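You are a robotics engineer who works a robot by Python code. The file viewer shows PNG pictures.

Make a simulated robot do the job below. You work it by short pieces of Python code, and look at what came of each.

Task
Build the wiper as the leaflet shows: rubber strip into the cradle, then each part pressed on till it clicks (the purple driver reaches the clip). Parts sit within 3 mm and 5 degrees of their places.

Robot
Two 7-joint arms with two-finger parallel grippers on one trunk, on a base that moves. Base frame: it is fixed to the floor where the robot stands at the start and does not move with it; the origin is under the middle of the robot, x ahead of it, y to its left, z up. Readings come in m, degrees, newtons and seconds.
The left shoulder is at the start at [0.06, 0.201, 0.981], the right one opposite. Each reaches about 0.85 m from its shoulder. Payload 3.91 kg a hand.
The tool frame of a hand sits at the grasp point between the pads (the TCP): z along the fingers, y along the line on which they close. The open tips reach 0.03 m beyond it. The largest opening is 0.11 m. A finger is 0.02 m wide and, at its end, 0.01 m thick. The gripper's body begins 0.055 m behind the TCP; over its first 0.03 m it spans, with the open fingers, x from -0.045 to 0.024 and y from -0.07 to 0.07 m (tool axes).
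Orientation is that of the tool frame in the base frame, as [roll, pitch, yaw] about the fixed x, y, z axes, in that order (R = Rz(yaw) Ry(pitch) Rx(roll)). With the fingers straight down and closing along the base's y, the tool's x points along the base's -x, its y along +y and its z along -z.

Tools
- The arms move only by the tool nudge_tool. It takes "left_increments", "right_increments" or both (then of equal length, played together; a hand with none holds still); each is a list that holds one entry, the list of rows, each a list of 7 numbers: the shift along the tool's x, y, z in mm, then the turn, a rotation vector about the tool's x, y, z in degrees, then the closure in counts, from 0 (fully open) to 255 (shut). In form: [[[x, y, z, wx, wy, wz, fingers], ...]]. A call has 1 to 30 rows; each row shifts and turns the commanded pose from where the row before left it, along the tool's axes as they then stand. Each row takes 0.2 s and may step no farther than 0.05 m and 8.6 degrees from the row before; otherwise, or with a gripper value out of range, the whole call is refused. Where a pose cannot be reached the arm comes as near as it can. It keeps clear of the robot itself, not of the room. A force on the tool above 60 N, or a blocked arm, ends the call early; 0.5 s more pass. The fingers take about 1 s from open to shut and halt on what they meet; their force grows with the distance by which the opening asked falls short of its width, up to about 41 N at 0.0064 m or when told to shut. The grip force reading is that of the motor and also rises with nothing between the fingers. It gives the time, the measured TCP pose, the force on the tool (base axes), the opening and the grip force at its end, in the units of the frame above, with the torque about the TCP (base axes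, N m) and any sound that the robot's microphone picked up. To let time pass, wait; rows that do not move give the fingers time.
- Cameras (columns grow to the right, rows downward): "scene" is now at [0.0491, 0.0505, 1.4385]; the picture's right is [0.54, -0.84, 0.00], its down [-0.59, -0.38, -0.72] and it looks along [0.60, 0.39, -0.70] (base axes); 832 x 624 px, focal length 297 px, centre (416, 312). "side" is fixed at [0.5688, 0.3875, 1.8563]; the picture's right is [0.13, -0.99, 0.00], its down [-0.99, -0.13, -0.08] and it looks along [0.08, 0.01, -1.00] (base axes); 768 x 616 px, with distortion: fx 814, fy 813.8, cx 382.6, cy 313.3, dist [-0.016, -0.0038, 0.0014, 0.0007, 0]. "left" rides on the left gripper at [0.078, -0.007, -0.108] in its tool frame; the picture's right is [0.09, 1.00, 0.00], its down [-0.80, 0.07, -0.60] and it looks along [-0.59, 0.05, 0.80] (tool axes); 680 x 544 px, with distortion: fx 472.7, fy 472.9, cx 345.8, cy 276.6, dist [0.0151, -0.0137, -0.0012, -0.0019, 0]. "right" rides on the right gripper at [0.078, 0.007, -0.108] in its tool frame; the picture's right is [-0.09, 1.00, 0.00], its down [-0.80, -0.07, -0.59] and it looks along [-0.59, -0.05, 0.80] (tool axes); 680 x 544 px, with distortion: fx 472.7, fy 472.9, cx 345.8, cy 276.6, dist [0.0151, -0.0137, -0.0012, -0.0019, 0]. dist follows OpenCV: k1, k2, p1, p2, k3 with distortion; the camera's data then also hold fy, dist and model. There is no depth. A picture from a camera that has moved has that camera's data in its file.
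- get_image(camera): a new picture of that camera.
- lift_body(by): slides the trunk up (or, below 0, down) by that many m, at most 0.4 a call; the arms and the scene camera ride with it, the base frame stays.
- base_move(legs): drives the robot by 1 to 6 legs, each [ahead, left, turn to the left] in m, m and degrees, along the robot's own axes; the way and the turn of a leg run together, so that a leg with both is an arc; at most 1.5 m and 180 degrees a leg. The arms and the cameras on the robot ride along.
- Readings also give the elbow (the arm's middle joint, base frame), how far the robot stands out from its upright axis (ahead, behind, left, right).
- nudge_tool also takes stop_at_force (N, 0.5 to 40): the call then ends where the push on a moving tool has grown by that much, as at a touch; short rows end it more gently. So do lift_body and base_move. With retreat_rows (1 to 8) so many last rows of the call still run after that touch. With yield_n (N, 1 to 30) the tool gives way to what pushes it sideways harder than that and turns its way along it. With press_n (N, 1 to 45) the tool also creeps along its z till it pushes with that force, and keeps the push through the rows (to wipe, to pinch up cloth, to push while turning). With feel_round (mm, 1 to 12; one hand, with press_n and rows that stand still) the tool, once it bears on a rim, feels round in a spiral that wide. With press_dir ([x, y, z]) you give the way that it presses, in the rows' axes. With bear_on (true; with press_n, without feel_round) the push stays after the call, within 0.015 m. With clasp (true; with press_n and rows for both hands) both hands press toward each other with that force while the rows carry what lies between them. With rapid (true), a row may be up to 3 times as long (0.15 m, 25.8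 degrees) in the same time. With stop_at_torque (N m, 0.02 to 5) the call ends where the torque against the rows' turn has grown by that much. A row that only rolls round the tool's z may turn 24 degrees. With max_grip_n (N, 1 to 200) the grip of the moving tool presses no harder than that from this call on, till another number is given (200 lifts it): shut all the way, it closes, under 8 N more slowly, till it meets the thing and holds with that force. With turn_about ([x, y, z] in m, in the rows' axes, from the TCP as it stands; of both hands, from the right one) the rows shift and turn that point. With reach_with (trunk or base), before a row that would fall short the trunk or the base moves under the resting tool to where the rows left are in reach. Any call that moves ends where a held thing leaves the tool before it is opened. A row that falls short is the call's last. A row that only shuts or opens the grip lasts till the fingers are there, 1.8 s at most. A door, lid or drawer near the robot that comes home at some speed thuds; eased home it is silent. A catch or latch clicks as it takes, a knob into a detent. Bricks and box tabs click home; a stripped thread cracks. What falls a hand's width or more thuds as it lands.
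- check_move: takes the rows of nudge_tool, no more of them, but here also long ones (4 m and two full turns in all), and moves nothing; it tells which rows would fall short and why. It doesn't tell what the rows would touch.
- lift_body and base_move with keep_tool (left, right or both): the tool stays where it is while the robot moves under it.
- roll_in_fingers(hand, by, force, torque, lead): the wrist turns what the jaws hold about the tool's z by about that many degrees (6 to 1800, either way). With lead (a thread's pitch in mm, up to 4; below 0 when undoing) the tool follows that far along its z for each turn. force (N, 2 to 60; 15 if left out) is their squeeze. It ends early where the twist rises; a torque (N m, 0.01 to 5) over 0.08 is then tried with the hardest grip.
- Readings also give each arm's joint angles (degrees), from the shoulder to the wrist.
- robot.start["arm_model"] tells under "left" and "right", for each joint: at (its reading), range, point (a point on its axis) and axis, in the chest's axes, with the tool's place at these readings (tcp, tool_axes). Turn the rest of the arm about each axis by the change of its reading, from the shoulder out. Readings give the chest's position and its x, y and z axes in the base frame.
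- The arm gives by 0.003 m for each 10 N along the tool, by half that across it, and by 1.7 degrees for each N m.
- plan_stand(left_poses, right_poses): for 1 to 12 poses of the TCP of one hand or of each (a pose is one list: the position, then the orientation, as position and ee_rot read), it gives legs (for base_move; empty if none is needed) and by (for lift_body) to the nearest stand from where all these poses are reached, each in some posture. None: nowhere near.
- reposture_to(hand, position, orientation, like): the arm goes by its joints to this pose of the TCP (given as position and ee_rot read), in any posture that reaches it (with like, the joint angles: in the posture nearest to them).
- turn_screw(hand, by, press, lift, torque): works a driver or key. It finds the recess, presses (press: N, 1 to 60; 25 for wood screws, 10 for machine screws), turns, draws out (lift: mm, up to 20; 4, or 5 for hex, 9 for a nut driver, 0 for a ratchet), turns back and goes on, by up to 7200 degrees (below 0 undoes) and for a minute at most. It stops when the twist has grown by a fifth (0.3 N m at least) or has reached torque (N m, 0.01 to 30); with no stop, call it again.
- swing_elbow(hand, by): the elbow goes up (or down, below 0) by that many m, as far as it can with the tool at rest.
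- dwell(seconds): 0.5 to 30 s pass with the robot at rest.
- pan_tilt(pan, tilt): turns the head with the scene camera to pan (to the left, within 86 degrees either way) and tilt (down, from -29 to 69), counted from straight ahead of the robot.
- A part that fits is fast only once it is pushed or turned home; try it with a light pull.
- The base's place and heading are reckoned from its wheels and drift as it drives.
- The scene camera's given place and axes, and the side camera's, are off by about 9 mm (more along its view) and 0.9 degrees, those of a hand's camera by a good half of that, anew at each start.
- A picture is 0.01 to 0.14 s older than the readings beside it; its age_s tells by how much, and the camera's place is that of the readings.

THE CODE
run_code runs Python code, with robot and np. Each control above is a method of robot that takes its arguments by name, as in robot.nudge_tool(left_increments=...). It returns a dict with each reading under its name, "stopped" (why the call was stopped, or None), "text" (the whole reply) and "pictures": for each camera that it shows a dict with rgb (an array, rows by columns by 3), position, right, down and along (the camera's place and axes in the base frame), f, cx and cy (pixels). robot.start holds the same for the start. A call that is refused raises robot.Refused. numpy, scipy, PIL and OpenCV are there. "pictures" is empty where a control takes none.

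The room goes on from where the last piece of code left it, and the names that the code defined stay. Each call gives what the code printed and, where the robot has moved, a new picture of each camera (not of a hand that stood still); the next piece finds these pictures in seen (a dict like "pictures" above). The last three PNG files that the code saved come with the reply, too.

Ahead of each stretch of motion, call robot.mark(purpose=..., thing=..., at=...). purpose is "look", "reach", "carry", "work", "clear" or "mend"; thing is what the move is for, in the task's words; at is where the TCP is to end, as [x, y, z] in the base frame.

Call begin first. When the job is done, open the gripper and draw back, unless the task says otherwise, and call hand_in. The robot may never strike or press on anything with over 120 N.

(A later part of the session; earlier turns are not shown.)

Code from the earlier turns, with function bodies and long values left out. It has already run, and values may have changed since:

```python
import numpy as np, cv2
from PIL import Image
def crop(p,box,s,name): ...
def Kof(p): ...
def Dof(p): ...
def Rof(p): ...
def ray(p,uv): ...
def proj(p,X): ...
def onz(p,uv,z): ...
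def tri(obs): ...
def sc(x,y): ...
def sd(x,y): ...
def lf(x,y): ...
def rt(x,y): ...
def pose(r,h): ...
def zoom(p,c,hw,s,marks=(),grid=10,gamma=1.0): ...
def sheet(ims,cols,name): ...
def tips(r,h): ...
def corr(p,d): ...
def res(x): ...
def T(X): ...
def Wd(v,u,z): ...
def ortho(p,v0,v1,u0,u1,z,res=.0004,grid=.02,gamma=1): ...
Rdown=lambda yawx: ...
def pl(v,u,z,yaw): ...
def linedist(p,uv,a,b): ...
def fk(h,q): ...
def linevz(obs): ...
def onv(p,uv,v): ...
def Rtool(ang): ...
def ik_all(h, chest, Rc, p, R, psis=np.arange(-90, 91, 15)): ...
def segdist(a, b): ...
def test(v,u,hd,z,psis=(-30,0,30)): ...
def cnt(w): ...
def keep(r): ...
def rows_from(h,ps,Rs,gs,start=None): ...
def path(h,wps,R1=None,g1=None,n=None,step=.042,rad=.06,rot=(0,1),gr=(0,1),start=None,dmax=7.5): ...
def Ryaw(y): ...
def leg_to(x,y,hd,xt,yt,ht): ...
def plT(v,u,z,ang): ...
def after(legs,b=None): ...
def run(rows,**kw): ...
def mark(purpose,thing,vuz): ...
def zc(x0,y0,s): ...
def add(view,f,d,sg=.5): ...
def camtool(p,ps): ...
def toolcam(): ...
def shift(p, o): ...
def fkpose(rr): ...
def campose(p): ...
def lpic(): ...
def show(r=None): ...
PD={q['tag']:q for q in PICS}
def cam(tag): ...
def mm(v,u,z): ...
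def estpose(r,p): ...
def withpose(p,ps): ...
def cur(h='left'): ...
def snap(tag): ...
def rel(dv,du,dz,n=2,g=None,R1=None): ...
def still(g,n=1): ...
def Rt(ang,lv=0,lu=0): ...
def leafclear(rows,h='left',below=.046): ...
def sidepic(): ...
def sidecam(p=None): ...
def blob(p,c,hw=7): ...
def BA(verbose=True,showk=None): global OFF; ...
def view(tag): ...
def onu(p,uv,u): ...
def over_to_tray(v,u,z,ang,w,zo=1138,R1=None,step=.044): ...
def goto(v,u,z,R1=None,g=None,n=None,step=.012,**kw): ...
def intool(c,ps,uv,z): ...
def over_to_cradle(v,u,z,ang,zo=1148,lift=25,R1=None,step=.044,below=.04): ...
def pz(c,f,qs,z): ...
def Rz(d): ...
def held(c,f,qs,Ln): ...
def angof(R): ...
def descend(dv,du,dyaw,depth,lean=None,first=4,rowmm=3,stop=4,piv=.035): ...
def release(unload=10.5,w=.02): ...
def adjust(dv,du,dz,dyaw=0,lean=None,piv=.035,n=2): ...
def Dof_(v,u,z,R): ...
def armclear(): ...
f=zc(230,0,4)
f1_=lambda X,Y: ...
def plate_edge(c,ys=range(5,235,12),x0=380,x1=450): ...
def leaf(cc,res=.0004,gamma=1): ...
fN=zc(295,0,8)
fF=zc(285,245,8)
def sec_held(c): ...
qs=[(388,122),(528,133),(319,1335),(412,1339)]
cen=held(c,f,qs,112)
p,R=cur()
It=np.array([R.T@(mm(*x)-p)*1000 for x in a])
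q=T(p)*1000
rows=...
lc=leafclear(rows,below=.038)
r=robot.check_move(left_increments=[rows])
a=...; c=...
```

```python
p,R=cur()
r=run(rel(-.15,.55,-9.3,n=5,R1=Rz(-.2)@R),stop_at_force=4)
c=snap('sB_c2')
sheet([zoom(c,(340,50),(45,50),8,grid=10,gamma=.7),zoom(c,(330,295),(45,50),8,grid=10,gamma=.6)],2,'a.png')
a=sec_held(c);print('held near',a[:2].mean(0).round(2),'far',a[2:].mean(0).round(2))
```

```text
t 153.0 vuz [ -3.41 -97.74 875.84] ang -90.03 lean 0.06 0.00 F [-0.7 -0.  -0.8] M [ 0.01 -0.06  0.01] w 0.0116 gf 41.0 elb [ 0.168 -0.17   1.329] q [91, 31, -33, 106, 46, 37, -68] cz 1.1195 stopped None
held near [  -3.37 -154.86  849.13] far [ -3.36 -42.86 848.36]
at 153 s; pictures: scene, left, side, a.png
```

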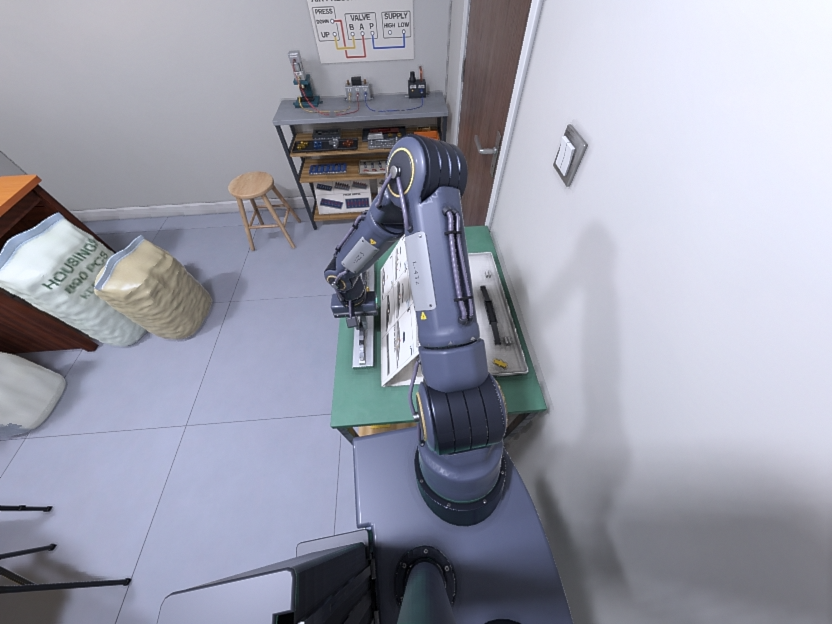

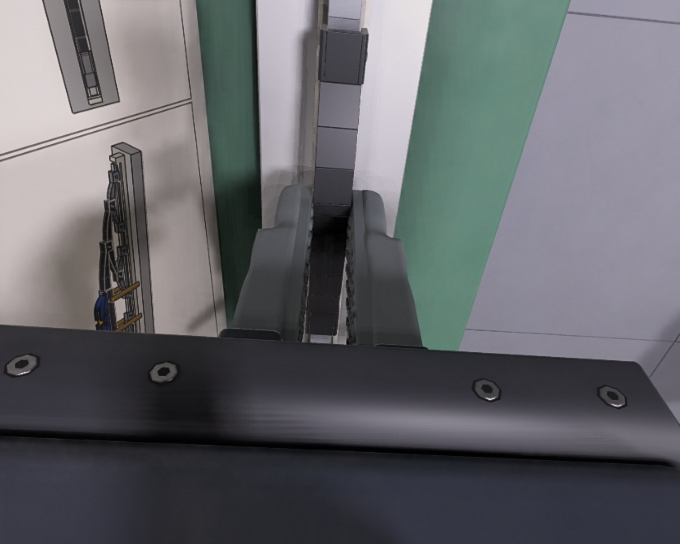

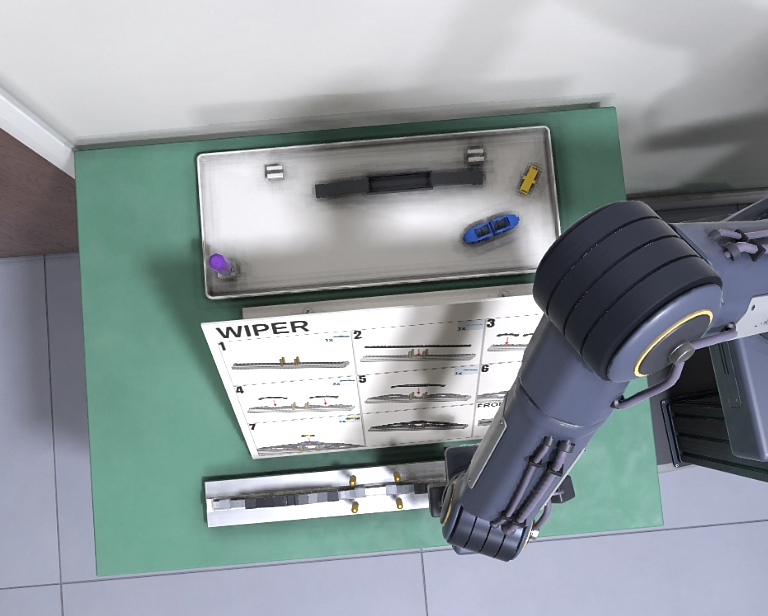

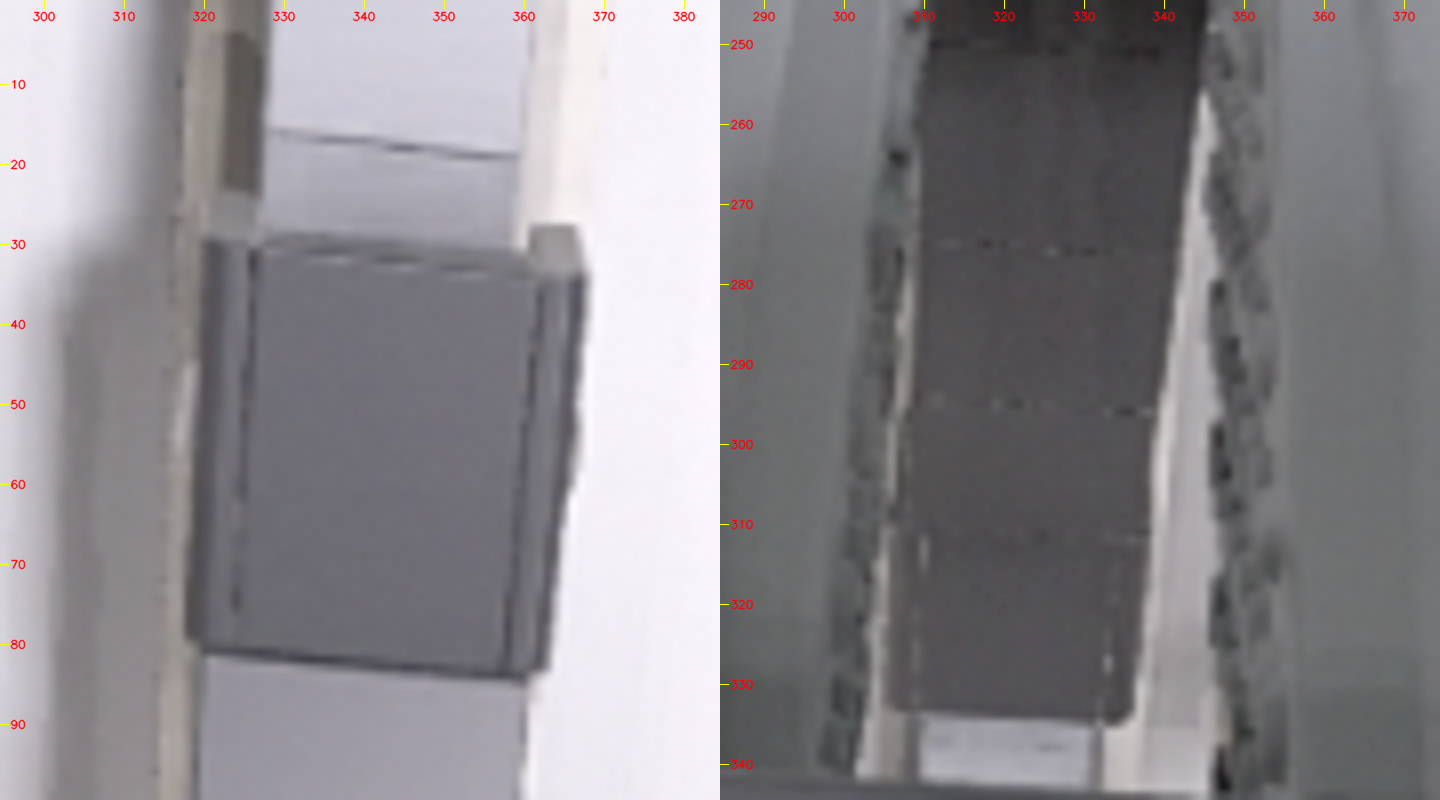

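```python
mark('work','secondary yoke',(-.003,-.098,.873))
r=run(still(255,7),press_n=20)
c=snap('sB_c3')
a=sec_held(c);print('held near',a[:2].mean(0).round(2),'far',a[2:].mean(0).round(2))
ims=[]
for t in ['in1','in2','st_hover','y2_h','y3_h','y4_h','sA_h','sB_h']:
    ims.append(ortho(cam(t),.355,.415,-.175,.06,.816,res=.00028,grid=.01,gamma=.6))
sheet(ims,2,'a.png')
```

```text
t 154.6 vuz [ -2.77 -97.59 874.57] ang -90.18 lean 0.12 0.31 F [ 1.4 -1.5 20.2] M [-0.02 -0.08  0.07] w 0.0115 gf 40.8 elb [ 0.167 -0.168  1.33 ] q [91, 32, -32, 106, 46, 37, -68] cz 1.1181 stopped None
   >> heard: snap
held near [  -2.84 -154.56  847.54] far [ -2.56 -42.56 847.38]
at 155 s; pictures: scene, side, a.png
```

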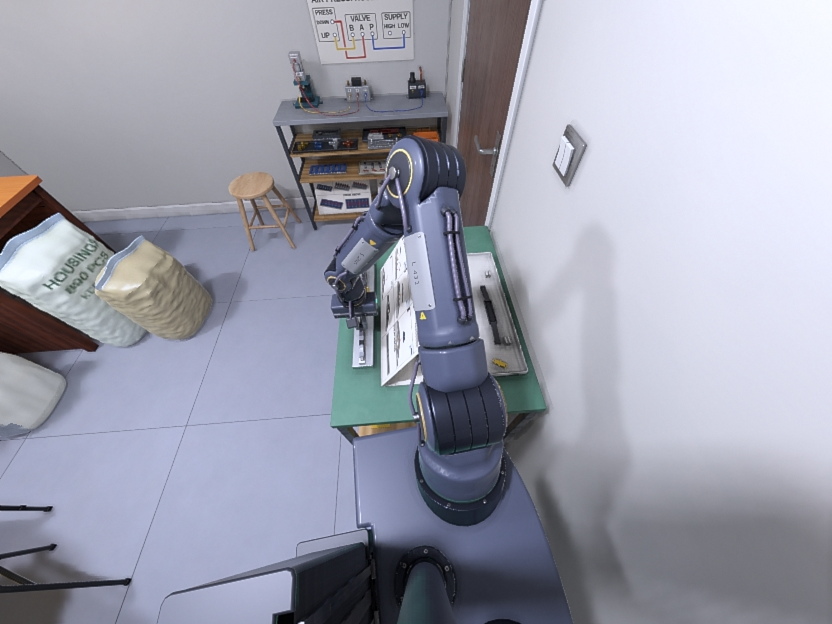

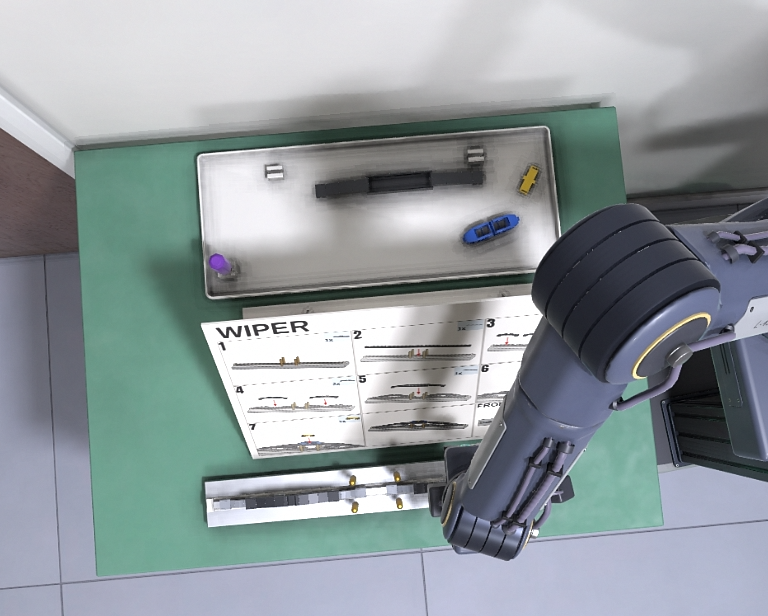

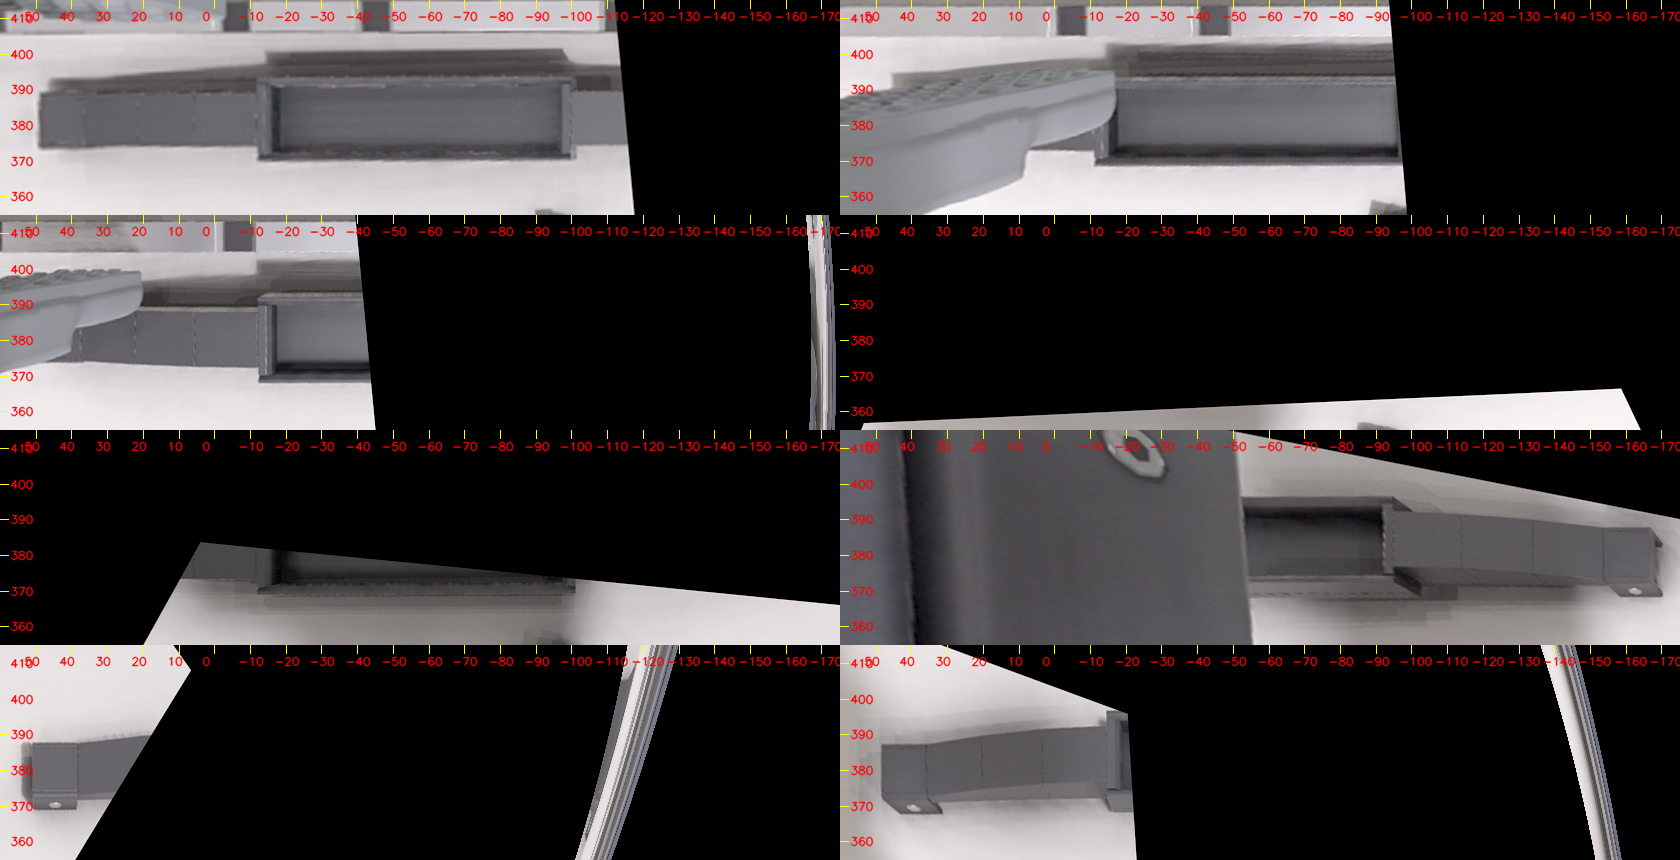

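```python
sheet([zoom(cam(t),(340,50),(45,50),5,grid=10,gamma=.7) for t in ['sA_c2','sA_c3','sB_c2','sB_c3']]+[zoom(cam(t),(330,295),(45,50),5,grid=10,gamma=.6) for t in ['sA_c2','sA_c3','sB_c2','sB_c3']],4,'b.png')
mark('clear','secondary yoke',(-.003,-.098,.915))
release(9,w=.022)
q=T(cur()[0])*1000
rows=path('left',[mm(q[0],q[1],915),mm(95,-50,1138),mm(330,-45,1138),mm(381.5,-57.7,930),mm(381.5,-57.7,875)],Rt(-90),cnt(.042),rad=[.08,.08,.08,.03],step=.044,rot=(.12,.8),gr=(.1,.7))
lc=leafclear(rows,below=.031);print(len(rows),lc);r=robot.check_move(left_increments=[rows]);print(r['text'])
if r['text'].startswith('every') and lc>.03:
    mark('reach','bridge',(.3815,-.0577,.843))
    run(rows);armclear()
    c=snap('br_h')
    Image.fromarray(ortho(c,.35,.415,-.13,.06,.825,res=.00012,grid=.01,gamma=.6)).save('a.png')
```

```text
t 156.4 vuz [ -4.27 -97.74 874.72] ang -90.26 lean 0.20 0.19 F [ 0.2 -0.7 -0.2] M [-0.01 -0.02  0.  ] w 0.0211 gf 0.0 elb [ 0.168 -0.168  1.331] q [91, 31, -33, 106, 46, 37, -68] cz 1.1184 stopped None
20 0.042
every row is in reach
t 161.7 vuz [382.46 -56.64 875.64] ang -89.88 lean -0.21 -0.02 F [-0.4 -0.1 -0.7] M [-0.02  0.    0.03] w 0.0414 gf 0.0 elb [ 0.3   -0.203  1.345] q [46, 32, -15, 100, -5, 32, 30] cz 1.118 stopped None
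upper 0.155 fore 0.179 psi 2 D 0.421
at 162 s; pictures: scene, left, side, b.png, a.png
```

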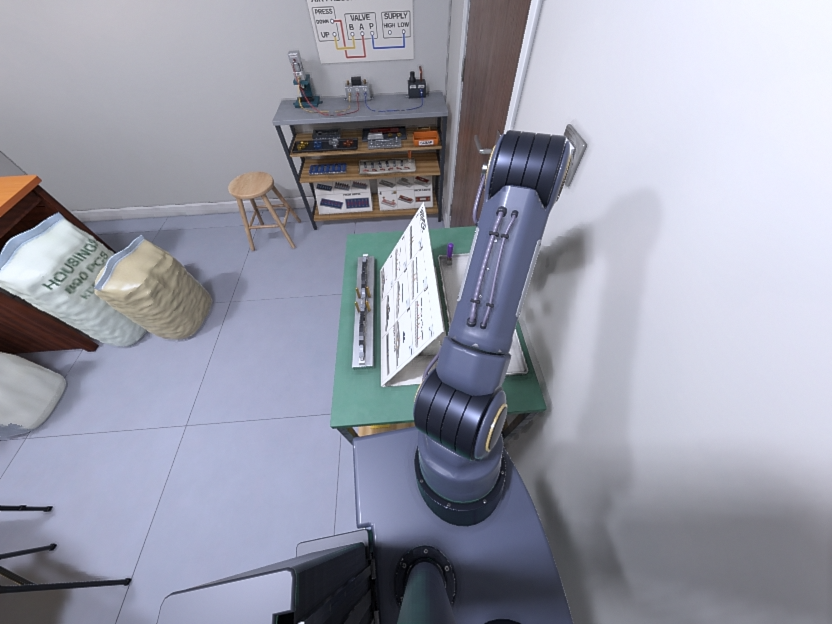

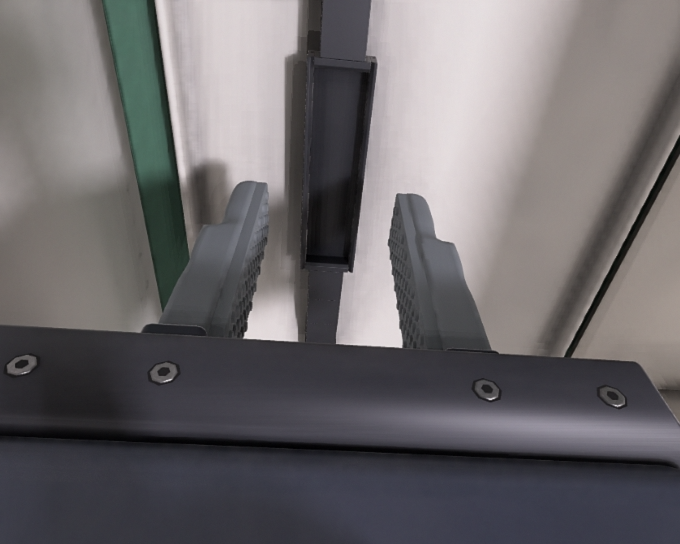

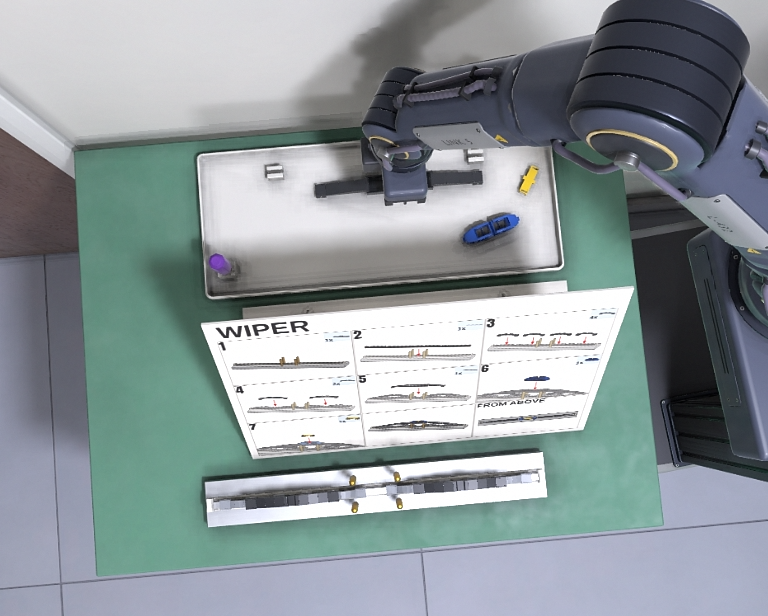

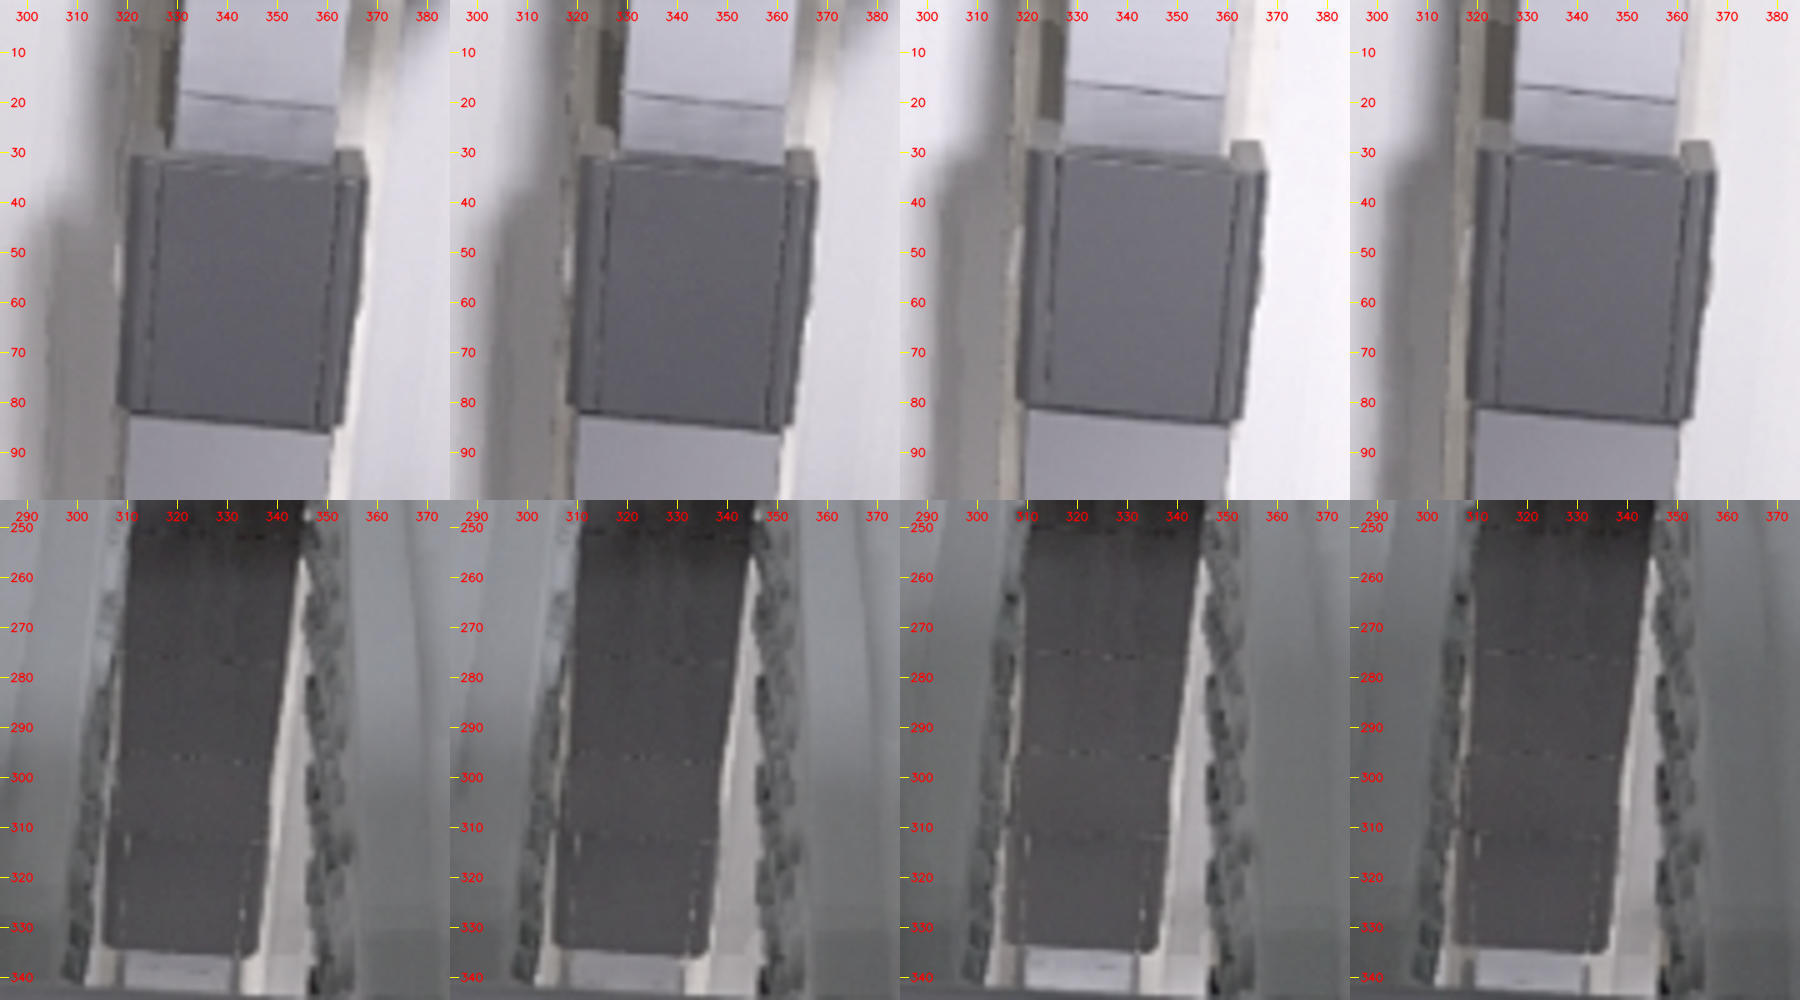

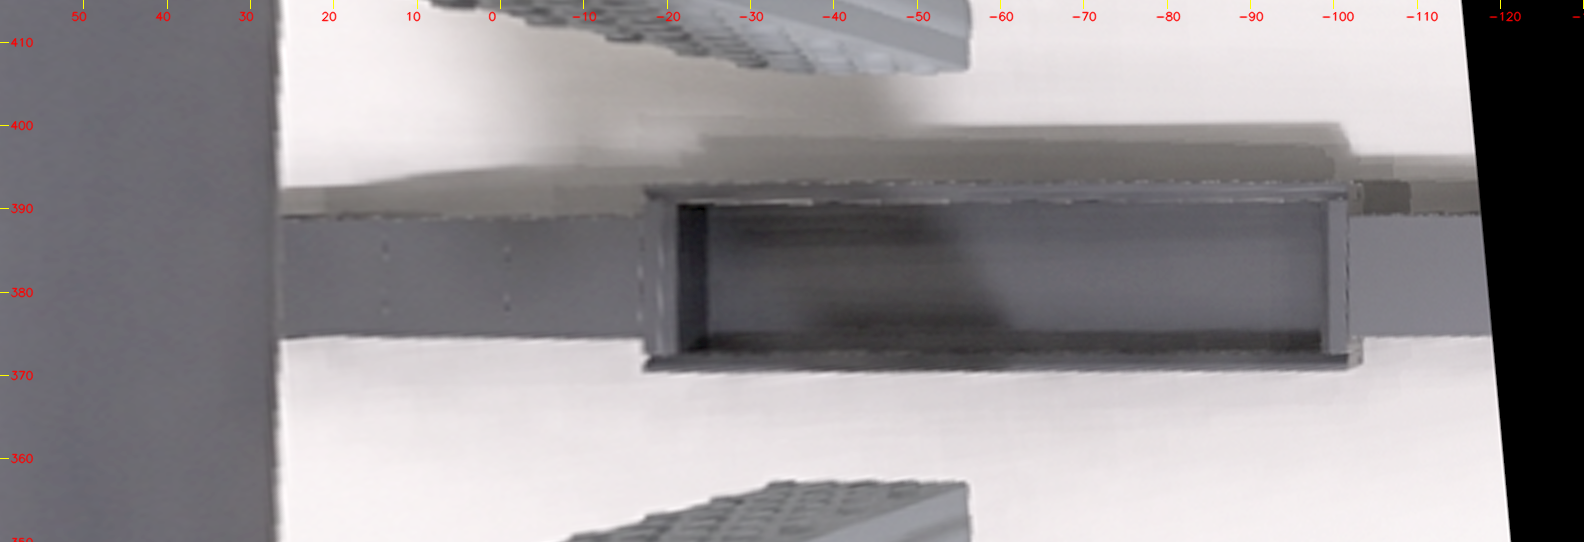

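```python
r=descend(-.4,-1.0,0,34,first=10,rowmm=5)
if not r['stopped']:
    run(still(255,1))
c=snap('br_grip')
Image.fromarray(zoom(c,(340,172),(110,172),4,grid=20,gamma=.5)).save('a.png')
sc_=sidecam();SC_br=sc_
Image.fromarray(ortho(sc_,-.045,.04,-.215,.22,.850,res=.00025,grid=.01,gamma=.8)).save('b.png')
```

```text
t 163.6 vuz [381.29 -57.13 841.5 ] ang -89.85 lean -0.05 -0.08 F [-0.4  0.6  0.8] M [ 0.01 -0.01 -0.04] w 0.0414 gf 0.0 elb [ 0.312 -0.184  1.32 ] q [48, 37, -14, 99, -4, 28, 30] cz 1.118 stopped None
t 164.4 vuz [381.18 -56.99 841.64] ang -89.85 lean -0.13 -0.10 F [ 0.1 -0.8 -0.5] M [0.03 0.   0.  ] w 0.022 gf 40.8 elb [ 0.309 -0.185  1.322] q [48, 37, -14, 99, -4, 28, 30] cz 1.118 stopped None
at 164 s; pictures: scene, left, side, a.png, b.png
```

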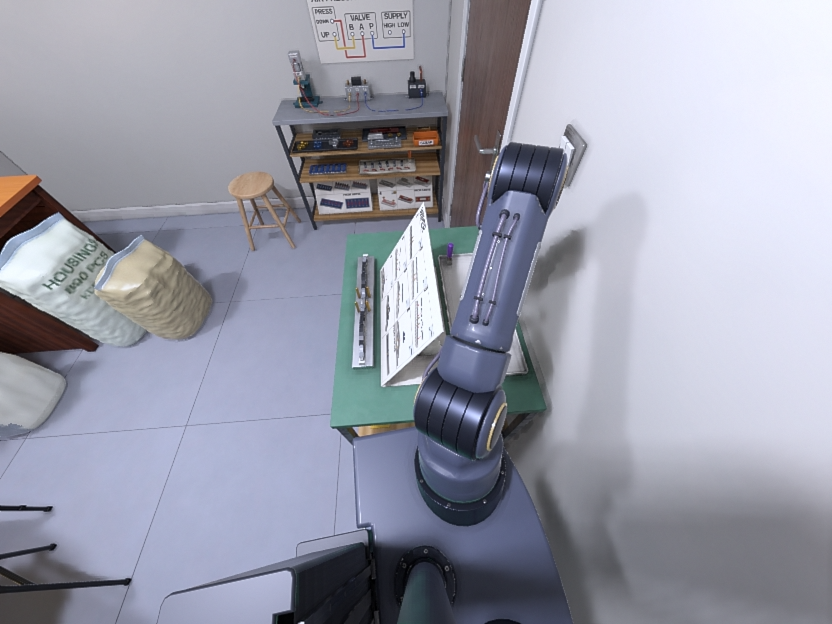

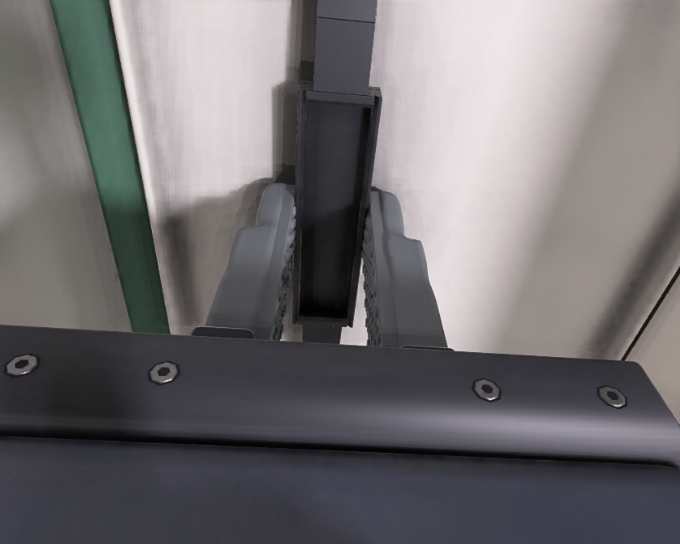

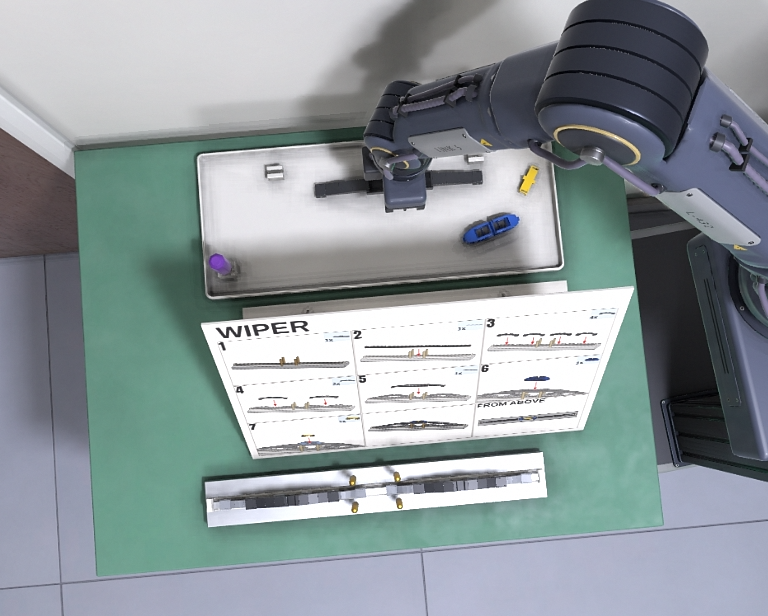

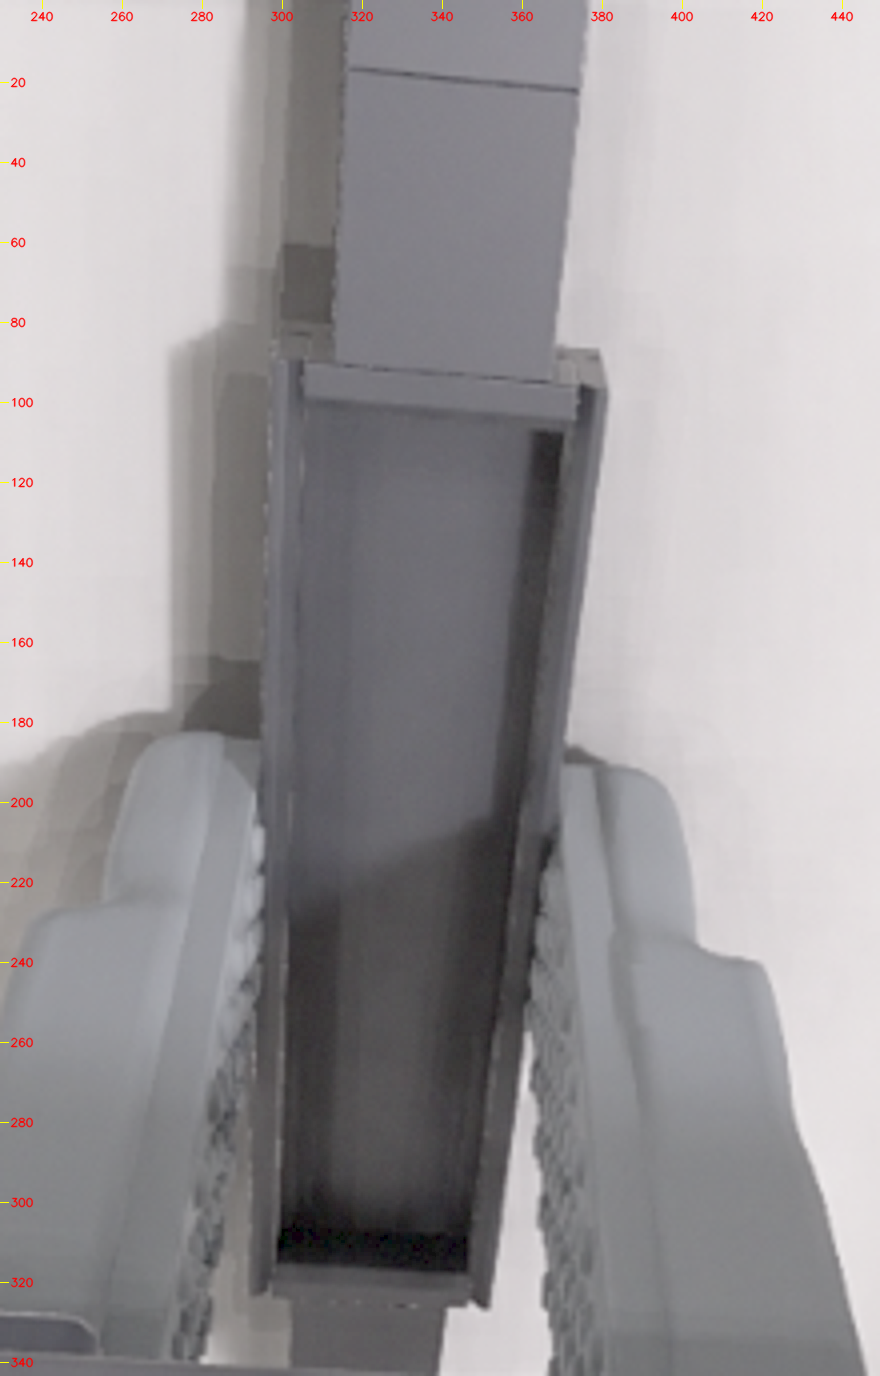

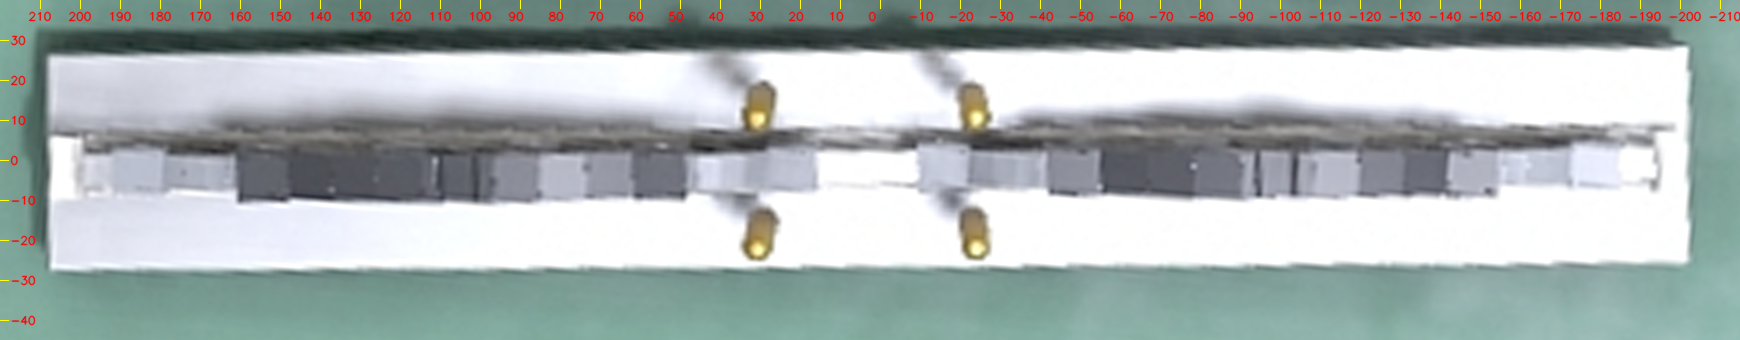

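```python
qs=[(273,360),(608,388),(251,1295),(490,1309)]
ch=cam('br_h');oh=[(393.2,-101.8),(370.6,-101.8),(392.7,-17.3),(370.4,-17.3)]
for q_,o_ in zip(qs,oh):
    X,e=tri([(c,f(*q_)),(ch,proj(ch,mm(*o_,825)[None])[0])]);print((T(X)*1000).round(2),e)
p,R=cur()
for zz in (821,822,823):
    a=pz(c,f,qs,zz);I_=np.array([R.T@(mm(*x)-p)*1000 for x in a]);print(zz,'len',(a[2:,1].mean()-a[:2,1].mean()).round(2),'w',(a[0,0]-a[1,0]).round(2),(a[2,0]-a[3,0]).round(2),'centre tool',I_.mean(0).round(2),'near y',I_[:2,1].mean().round(2),'far y',I_[2:,1].mean().round(2))
for q_,zz in (([(347,68),(580,92)],820.5),([(334,366),(554,381)],821.5),([(291,1310),(445,1315)],821.5)):
    a=pz(c,f,q_,zz);I_=np.array([R.T@(mm(*x)-p)*1000 for x in a]);print(I_.mean(0).round(2),(I_[1,1]-I_[0,1]).round(2))
sc_=SC_br
Image.fromarray(ortho(sc_,.36,.405,-.175,.06,.814,res=.00015,grid=.01,gamma=.8)).save('a.png')
```

```text
[ 392.38 -103.67  834.09] [[-1.6, -0.6], [1.3, 0.5]]
[ 371.46 -104.12  835.54] [[-0.5, 0.1], [0.4, -0.1]]
[392.4  -17.53 825.36] [[-0.8, -0.1], [0.7, 0.1]]
[370.19 -17.8  825.65] [[-0.7, -0.0], [0.6, 0.0]]
821 len 86.48 w 23.04 22.99 centre tool [-0.3   0.05 20.64] near y -0.03 far y 0.13
822 len 85.84 w 22.87 22.81 centre tool [ 0.31  0.03 19.64] near y -0.05 far y 0.11
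823 len 85.19 w 22.69 22.64 centre tool [ 0.91  0.01 18.64] near y -0.07 far y 0.09
[60.75 -0.02 21.24] 14.76
[43.14  0.15 20.21] 15.06
[-44.46  -0.07  20.06] 14.79
at 164 s; pictures: a.png
```

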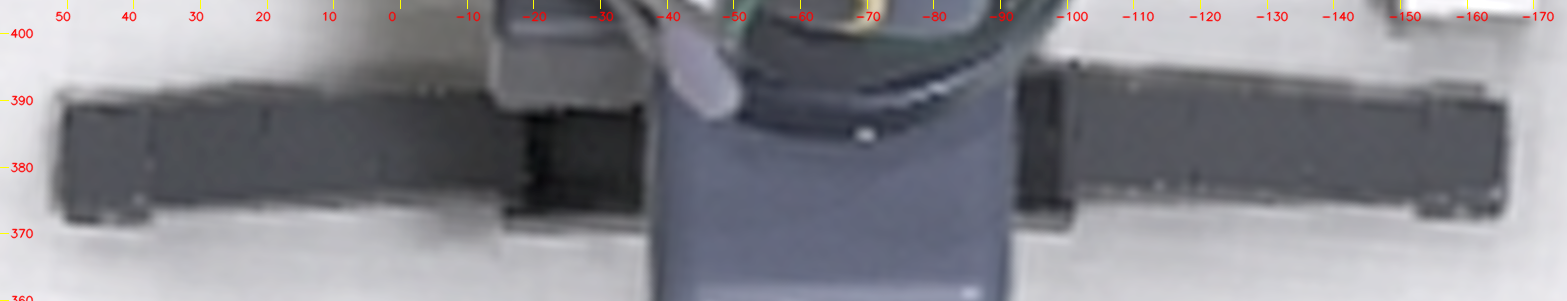

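```python
a=pz(c,f,qs,822.5);Ib=np.array([R.T@(mm(*x)-p)*1000 for x in a])
q=T(p)*1000
rows=path('left',[mm(q[0],q[1],q[2]+30),mm(335,-40,1150),mm(95,-10,1150),mm(-3.2,3.9,955),mm(-3.2,3.9,900)],Rt(-89.85,-.1,0),rad=[.012,.08,.08,.04],step=.044,rot=(.18,.85))
lc=leafclear(rows,below=.038);print(len(rows),lc);r=robot.check_move(left_increments=[rows]);print(r['text'])
if r['text'].startswith('every') and lc>.028:
    mark('carry','bridge',(-.0033,.004,.882))
    run(rows)
    c=snap('br_c1')
    Image.fromarray(zoom(c,(340,172),(110,172),4,grid=20,gamma=.7)).save('a.png');plate_edge(c,x0=385,ys=range(5,185,12))
```

```text
20 0.049
every row is in reach
t 169.5 vuz [ -2.58   3.74 900.34] ang -89.81 lean -0.12 -0.10 F [-0.   0.4  0. ] M [ 0.02 -0.03  0.02] w 0.022 gf 41.0 elb [ 0.178 -0.153  1.311] q [88, 36, -32, 86, 35, 49, -48] cz 1.1187 stopped None
edge slope deg 0.01 [-31.95 -31.94] rms 0.29
at 170 s; pictures: scene, left, side, a.png
```

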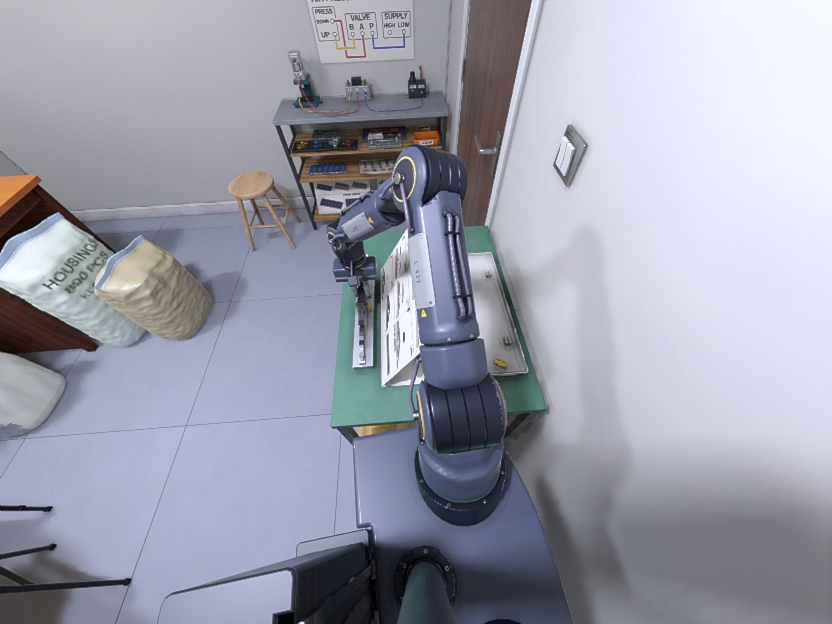

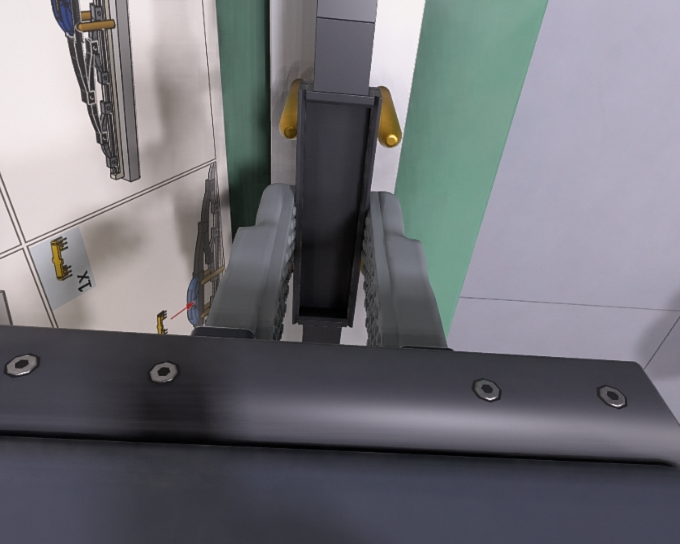

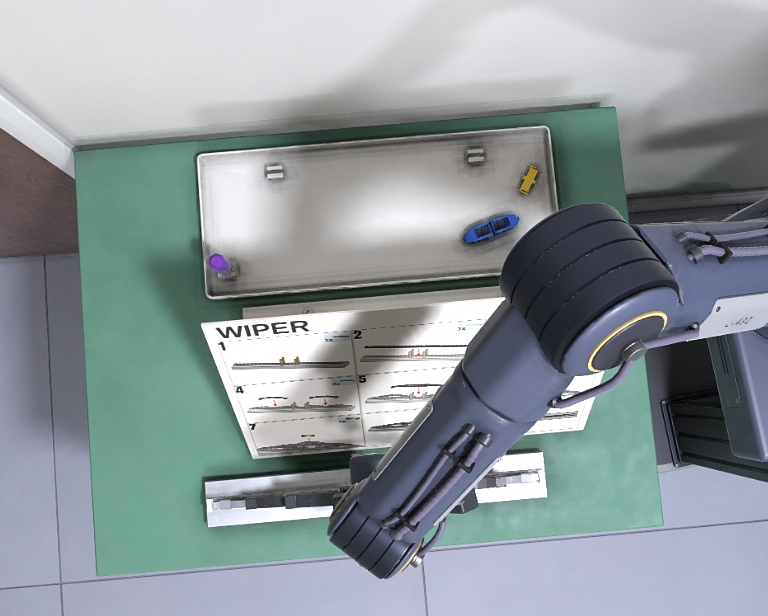

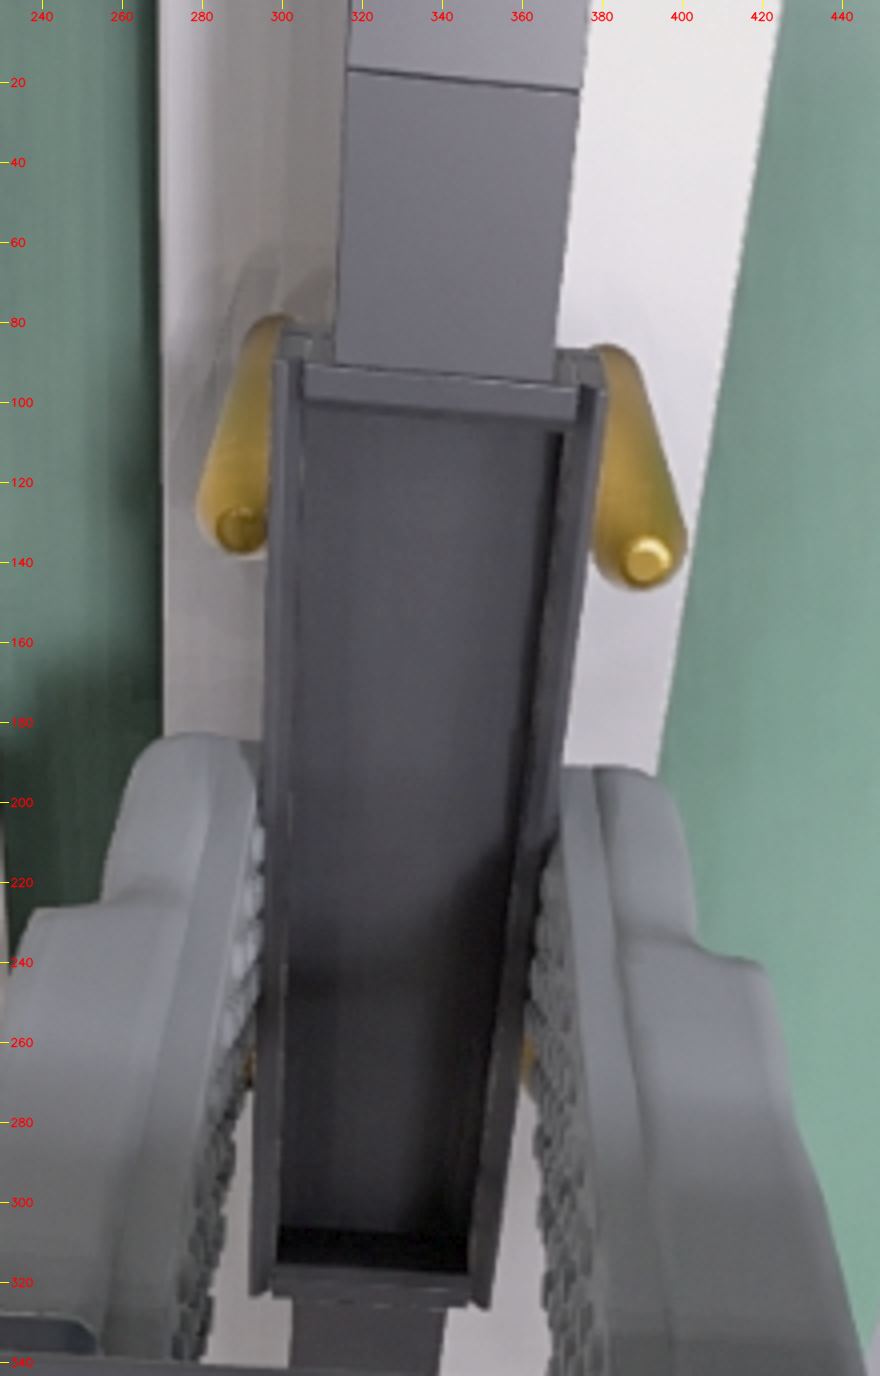

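```python
def edges(c,ys=range(4,178,8),z=.818,v0=(24.5,-31.8)):
    g_=c['rgb'].astype(float);out=[]
    for side,vv in enumerate(v0):
        us=np.linspace(-250,250,400);pc=T(np.array(c['position']))*1000;us=us[us>pc[1]-10]
        uv=proj(c,np.array([mm(vv,u,z*1000) for u in us]));E=[]
        for y in ys:
            x=np.interp(y,uv[:,1],uv[:,0]);x0=int(round(x))-7;s=g_[y-1:y+2,x0:x0+15,0].mean(0)
            if side==1: s=-s
            th=(s[:3].mean()+s[-3:].mean())/2;i=np.where(s>th)[0]
            i=i[i>0][0];xx=x0+i-1+(th-s[i-1])/(s[i]-s[i-1]);E.append(T(onz(c,(xx,y),z))*1000)
        E=np.array(E);k=np.polyfit(E[:,1],E[:,0],1);out.append(k);um=E[:,1].mean()
        print('side',side,'slope %.3f'%np.degrees(k[0]),'at u=%.0f v=%.2f'%(um,np.polyval(k,um)),'rms %.2f'%np.std(E[:,0]-np.polyval(k,E[:,1])))
    k=np.mean(out,0);print('mid slope %.3f at u %.0f: %.2f'%(np.degrees(k[0]),um,np.polyval(k,um)));return k
k=edges(c)
print('pins',pz(c,f,[(240,527),(648,562)],866).round(2))
def br_held():
    p,R=cur();a=np.array([T(p+R@x/1000)*1000 for x in Ib]);n,fa=a[:2].mean(0),a[2:].mean(0);print('box near',n.round(2),'far',fa.round(2),'slope %.2f'%np.degrees((fa[0]-n[0])/(fa[1]-n[1])),'tool slope %.2f'%(-90-angof(R)));return a
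a=br_held()
for t in ['sA_c2','sA_c3','sB_c2','sB_c3']:
    print(t);k_=edges(cam(t));ps=PD[t]['pose'];q_=T(ps[0]+ps[1]@[0,0,.03])*1000;print('  tool',q_.round(2),'slope %.2f'%(-90-angof(ps[1])),'offset from plate mid %.2f'%(q_[0]-np.polyval(k_,q_[1])))
```

```text
side 0 slope 0.057 at u=-20 v=23.86 rms 0.06
side 1 slope -0.022 at u=-25 v=-31.80 rms 0.44
mid slope 0.018 at u -25: -3.97
pins [[ 12.16 -22.29 866.  ]
 [-20.51 -22.36 866.  ]]
box near [ -2.41 -39.66 881.21] far [ -2.85  45.86 881.21] slope -0.30 tool slope -0.19
sA_c2
side 0 slope -0.318 at u=76 v=23.34 rms 0.06
side 1 slope -0.270 at u=71 v=-32.10 rms 0.02
mid slope -0.294 at u 71: -4.37
  tool [ -3.42 106.6  846.36] slope -0.38 offset from plate mid 1.13
sA_c3
side 0 slope -0.317 at u=75 v=23.11 rms 0.05
side 1 slope -0.187 at u=70 v=-32.14 rms 0.03
mid slope -0.252 at u 70: -4.50
  tool [ -4.17 106.49 843.35] slope -0.28 offset from plate mid 0.49
sB_c2
side 0 slope -0.214 at u=-128 v=24.22 rms 0.04
side 1 slope -0.295 at u=-133 v=-30.94 rms 0.02
mid slope -0.255 at u -133: -3.35
  tool [ -3.38 -97.74 845.84] slope 0.03 offset from plate mid 0.13
sB_c3
side 0 slope -0.127 at u=-128 v=25.33 rms 0.04
side 1 slope -0.135 at u=-133 v=-30.31 rms 0.03
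mid slope -0.131 at u -133: -2.48
  tool [ -2.71 -97.42 844.57] slope 0.18 offset from plate mid -0.14
at 170 s; pictures: none, as the robot has not moved
```

```python
k=edges(c,ys=list(range(4,108,6))+[156,162,168,174,180])
c_=snap('br_c1b');k=edges(c_,ys=list(range(4,108,6))+[156,162,168,174,180])
sc_=sidecam()
sheet([ortho(sc_,-.035,.03,.04,.2,.874,res=.00012,grid=.01,gamma=.7),ortho(sc_,-.035,.03,-.2,-.04,.874,res=.00012,grid=.01,gamma=.7)],1,'a.png')
```

```text
side 0 slope 0.070 at u=-23 v=23.85 rms 0.06
side 1 slope -0.207 at u=-28 v=-31.85 rms 0.03
mid slope -0.069 at u -28: -4.00
side 0 slope 0.070 at u=-23 v=23.85 rms 0.06
side 1 slope -0.207 at u=-28 v=-31.85 rms 0.03
mid slope -0.069 at u -28: -4.00
at 170 s; pictures: a.png
```

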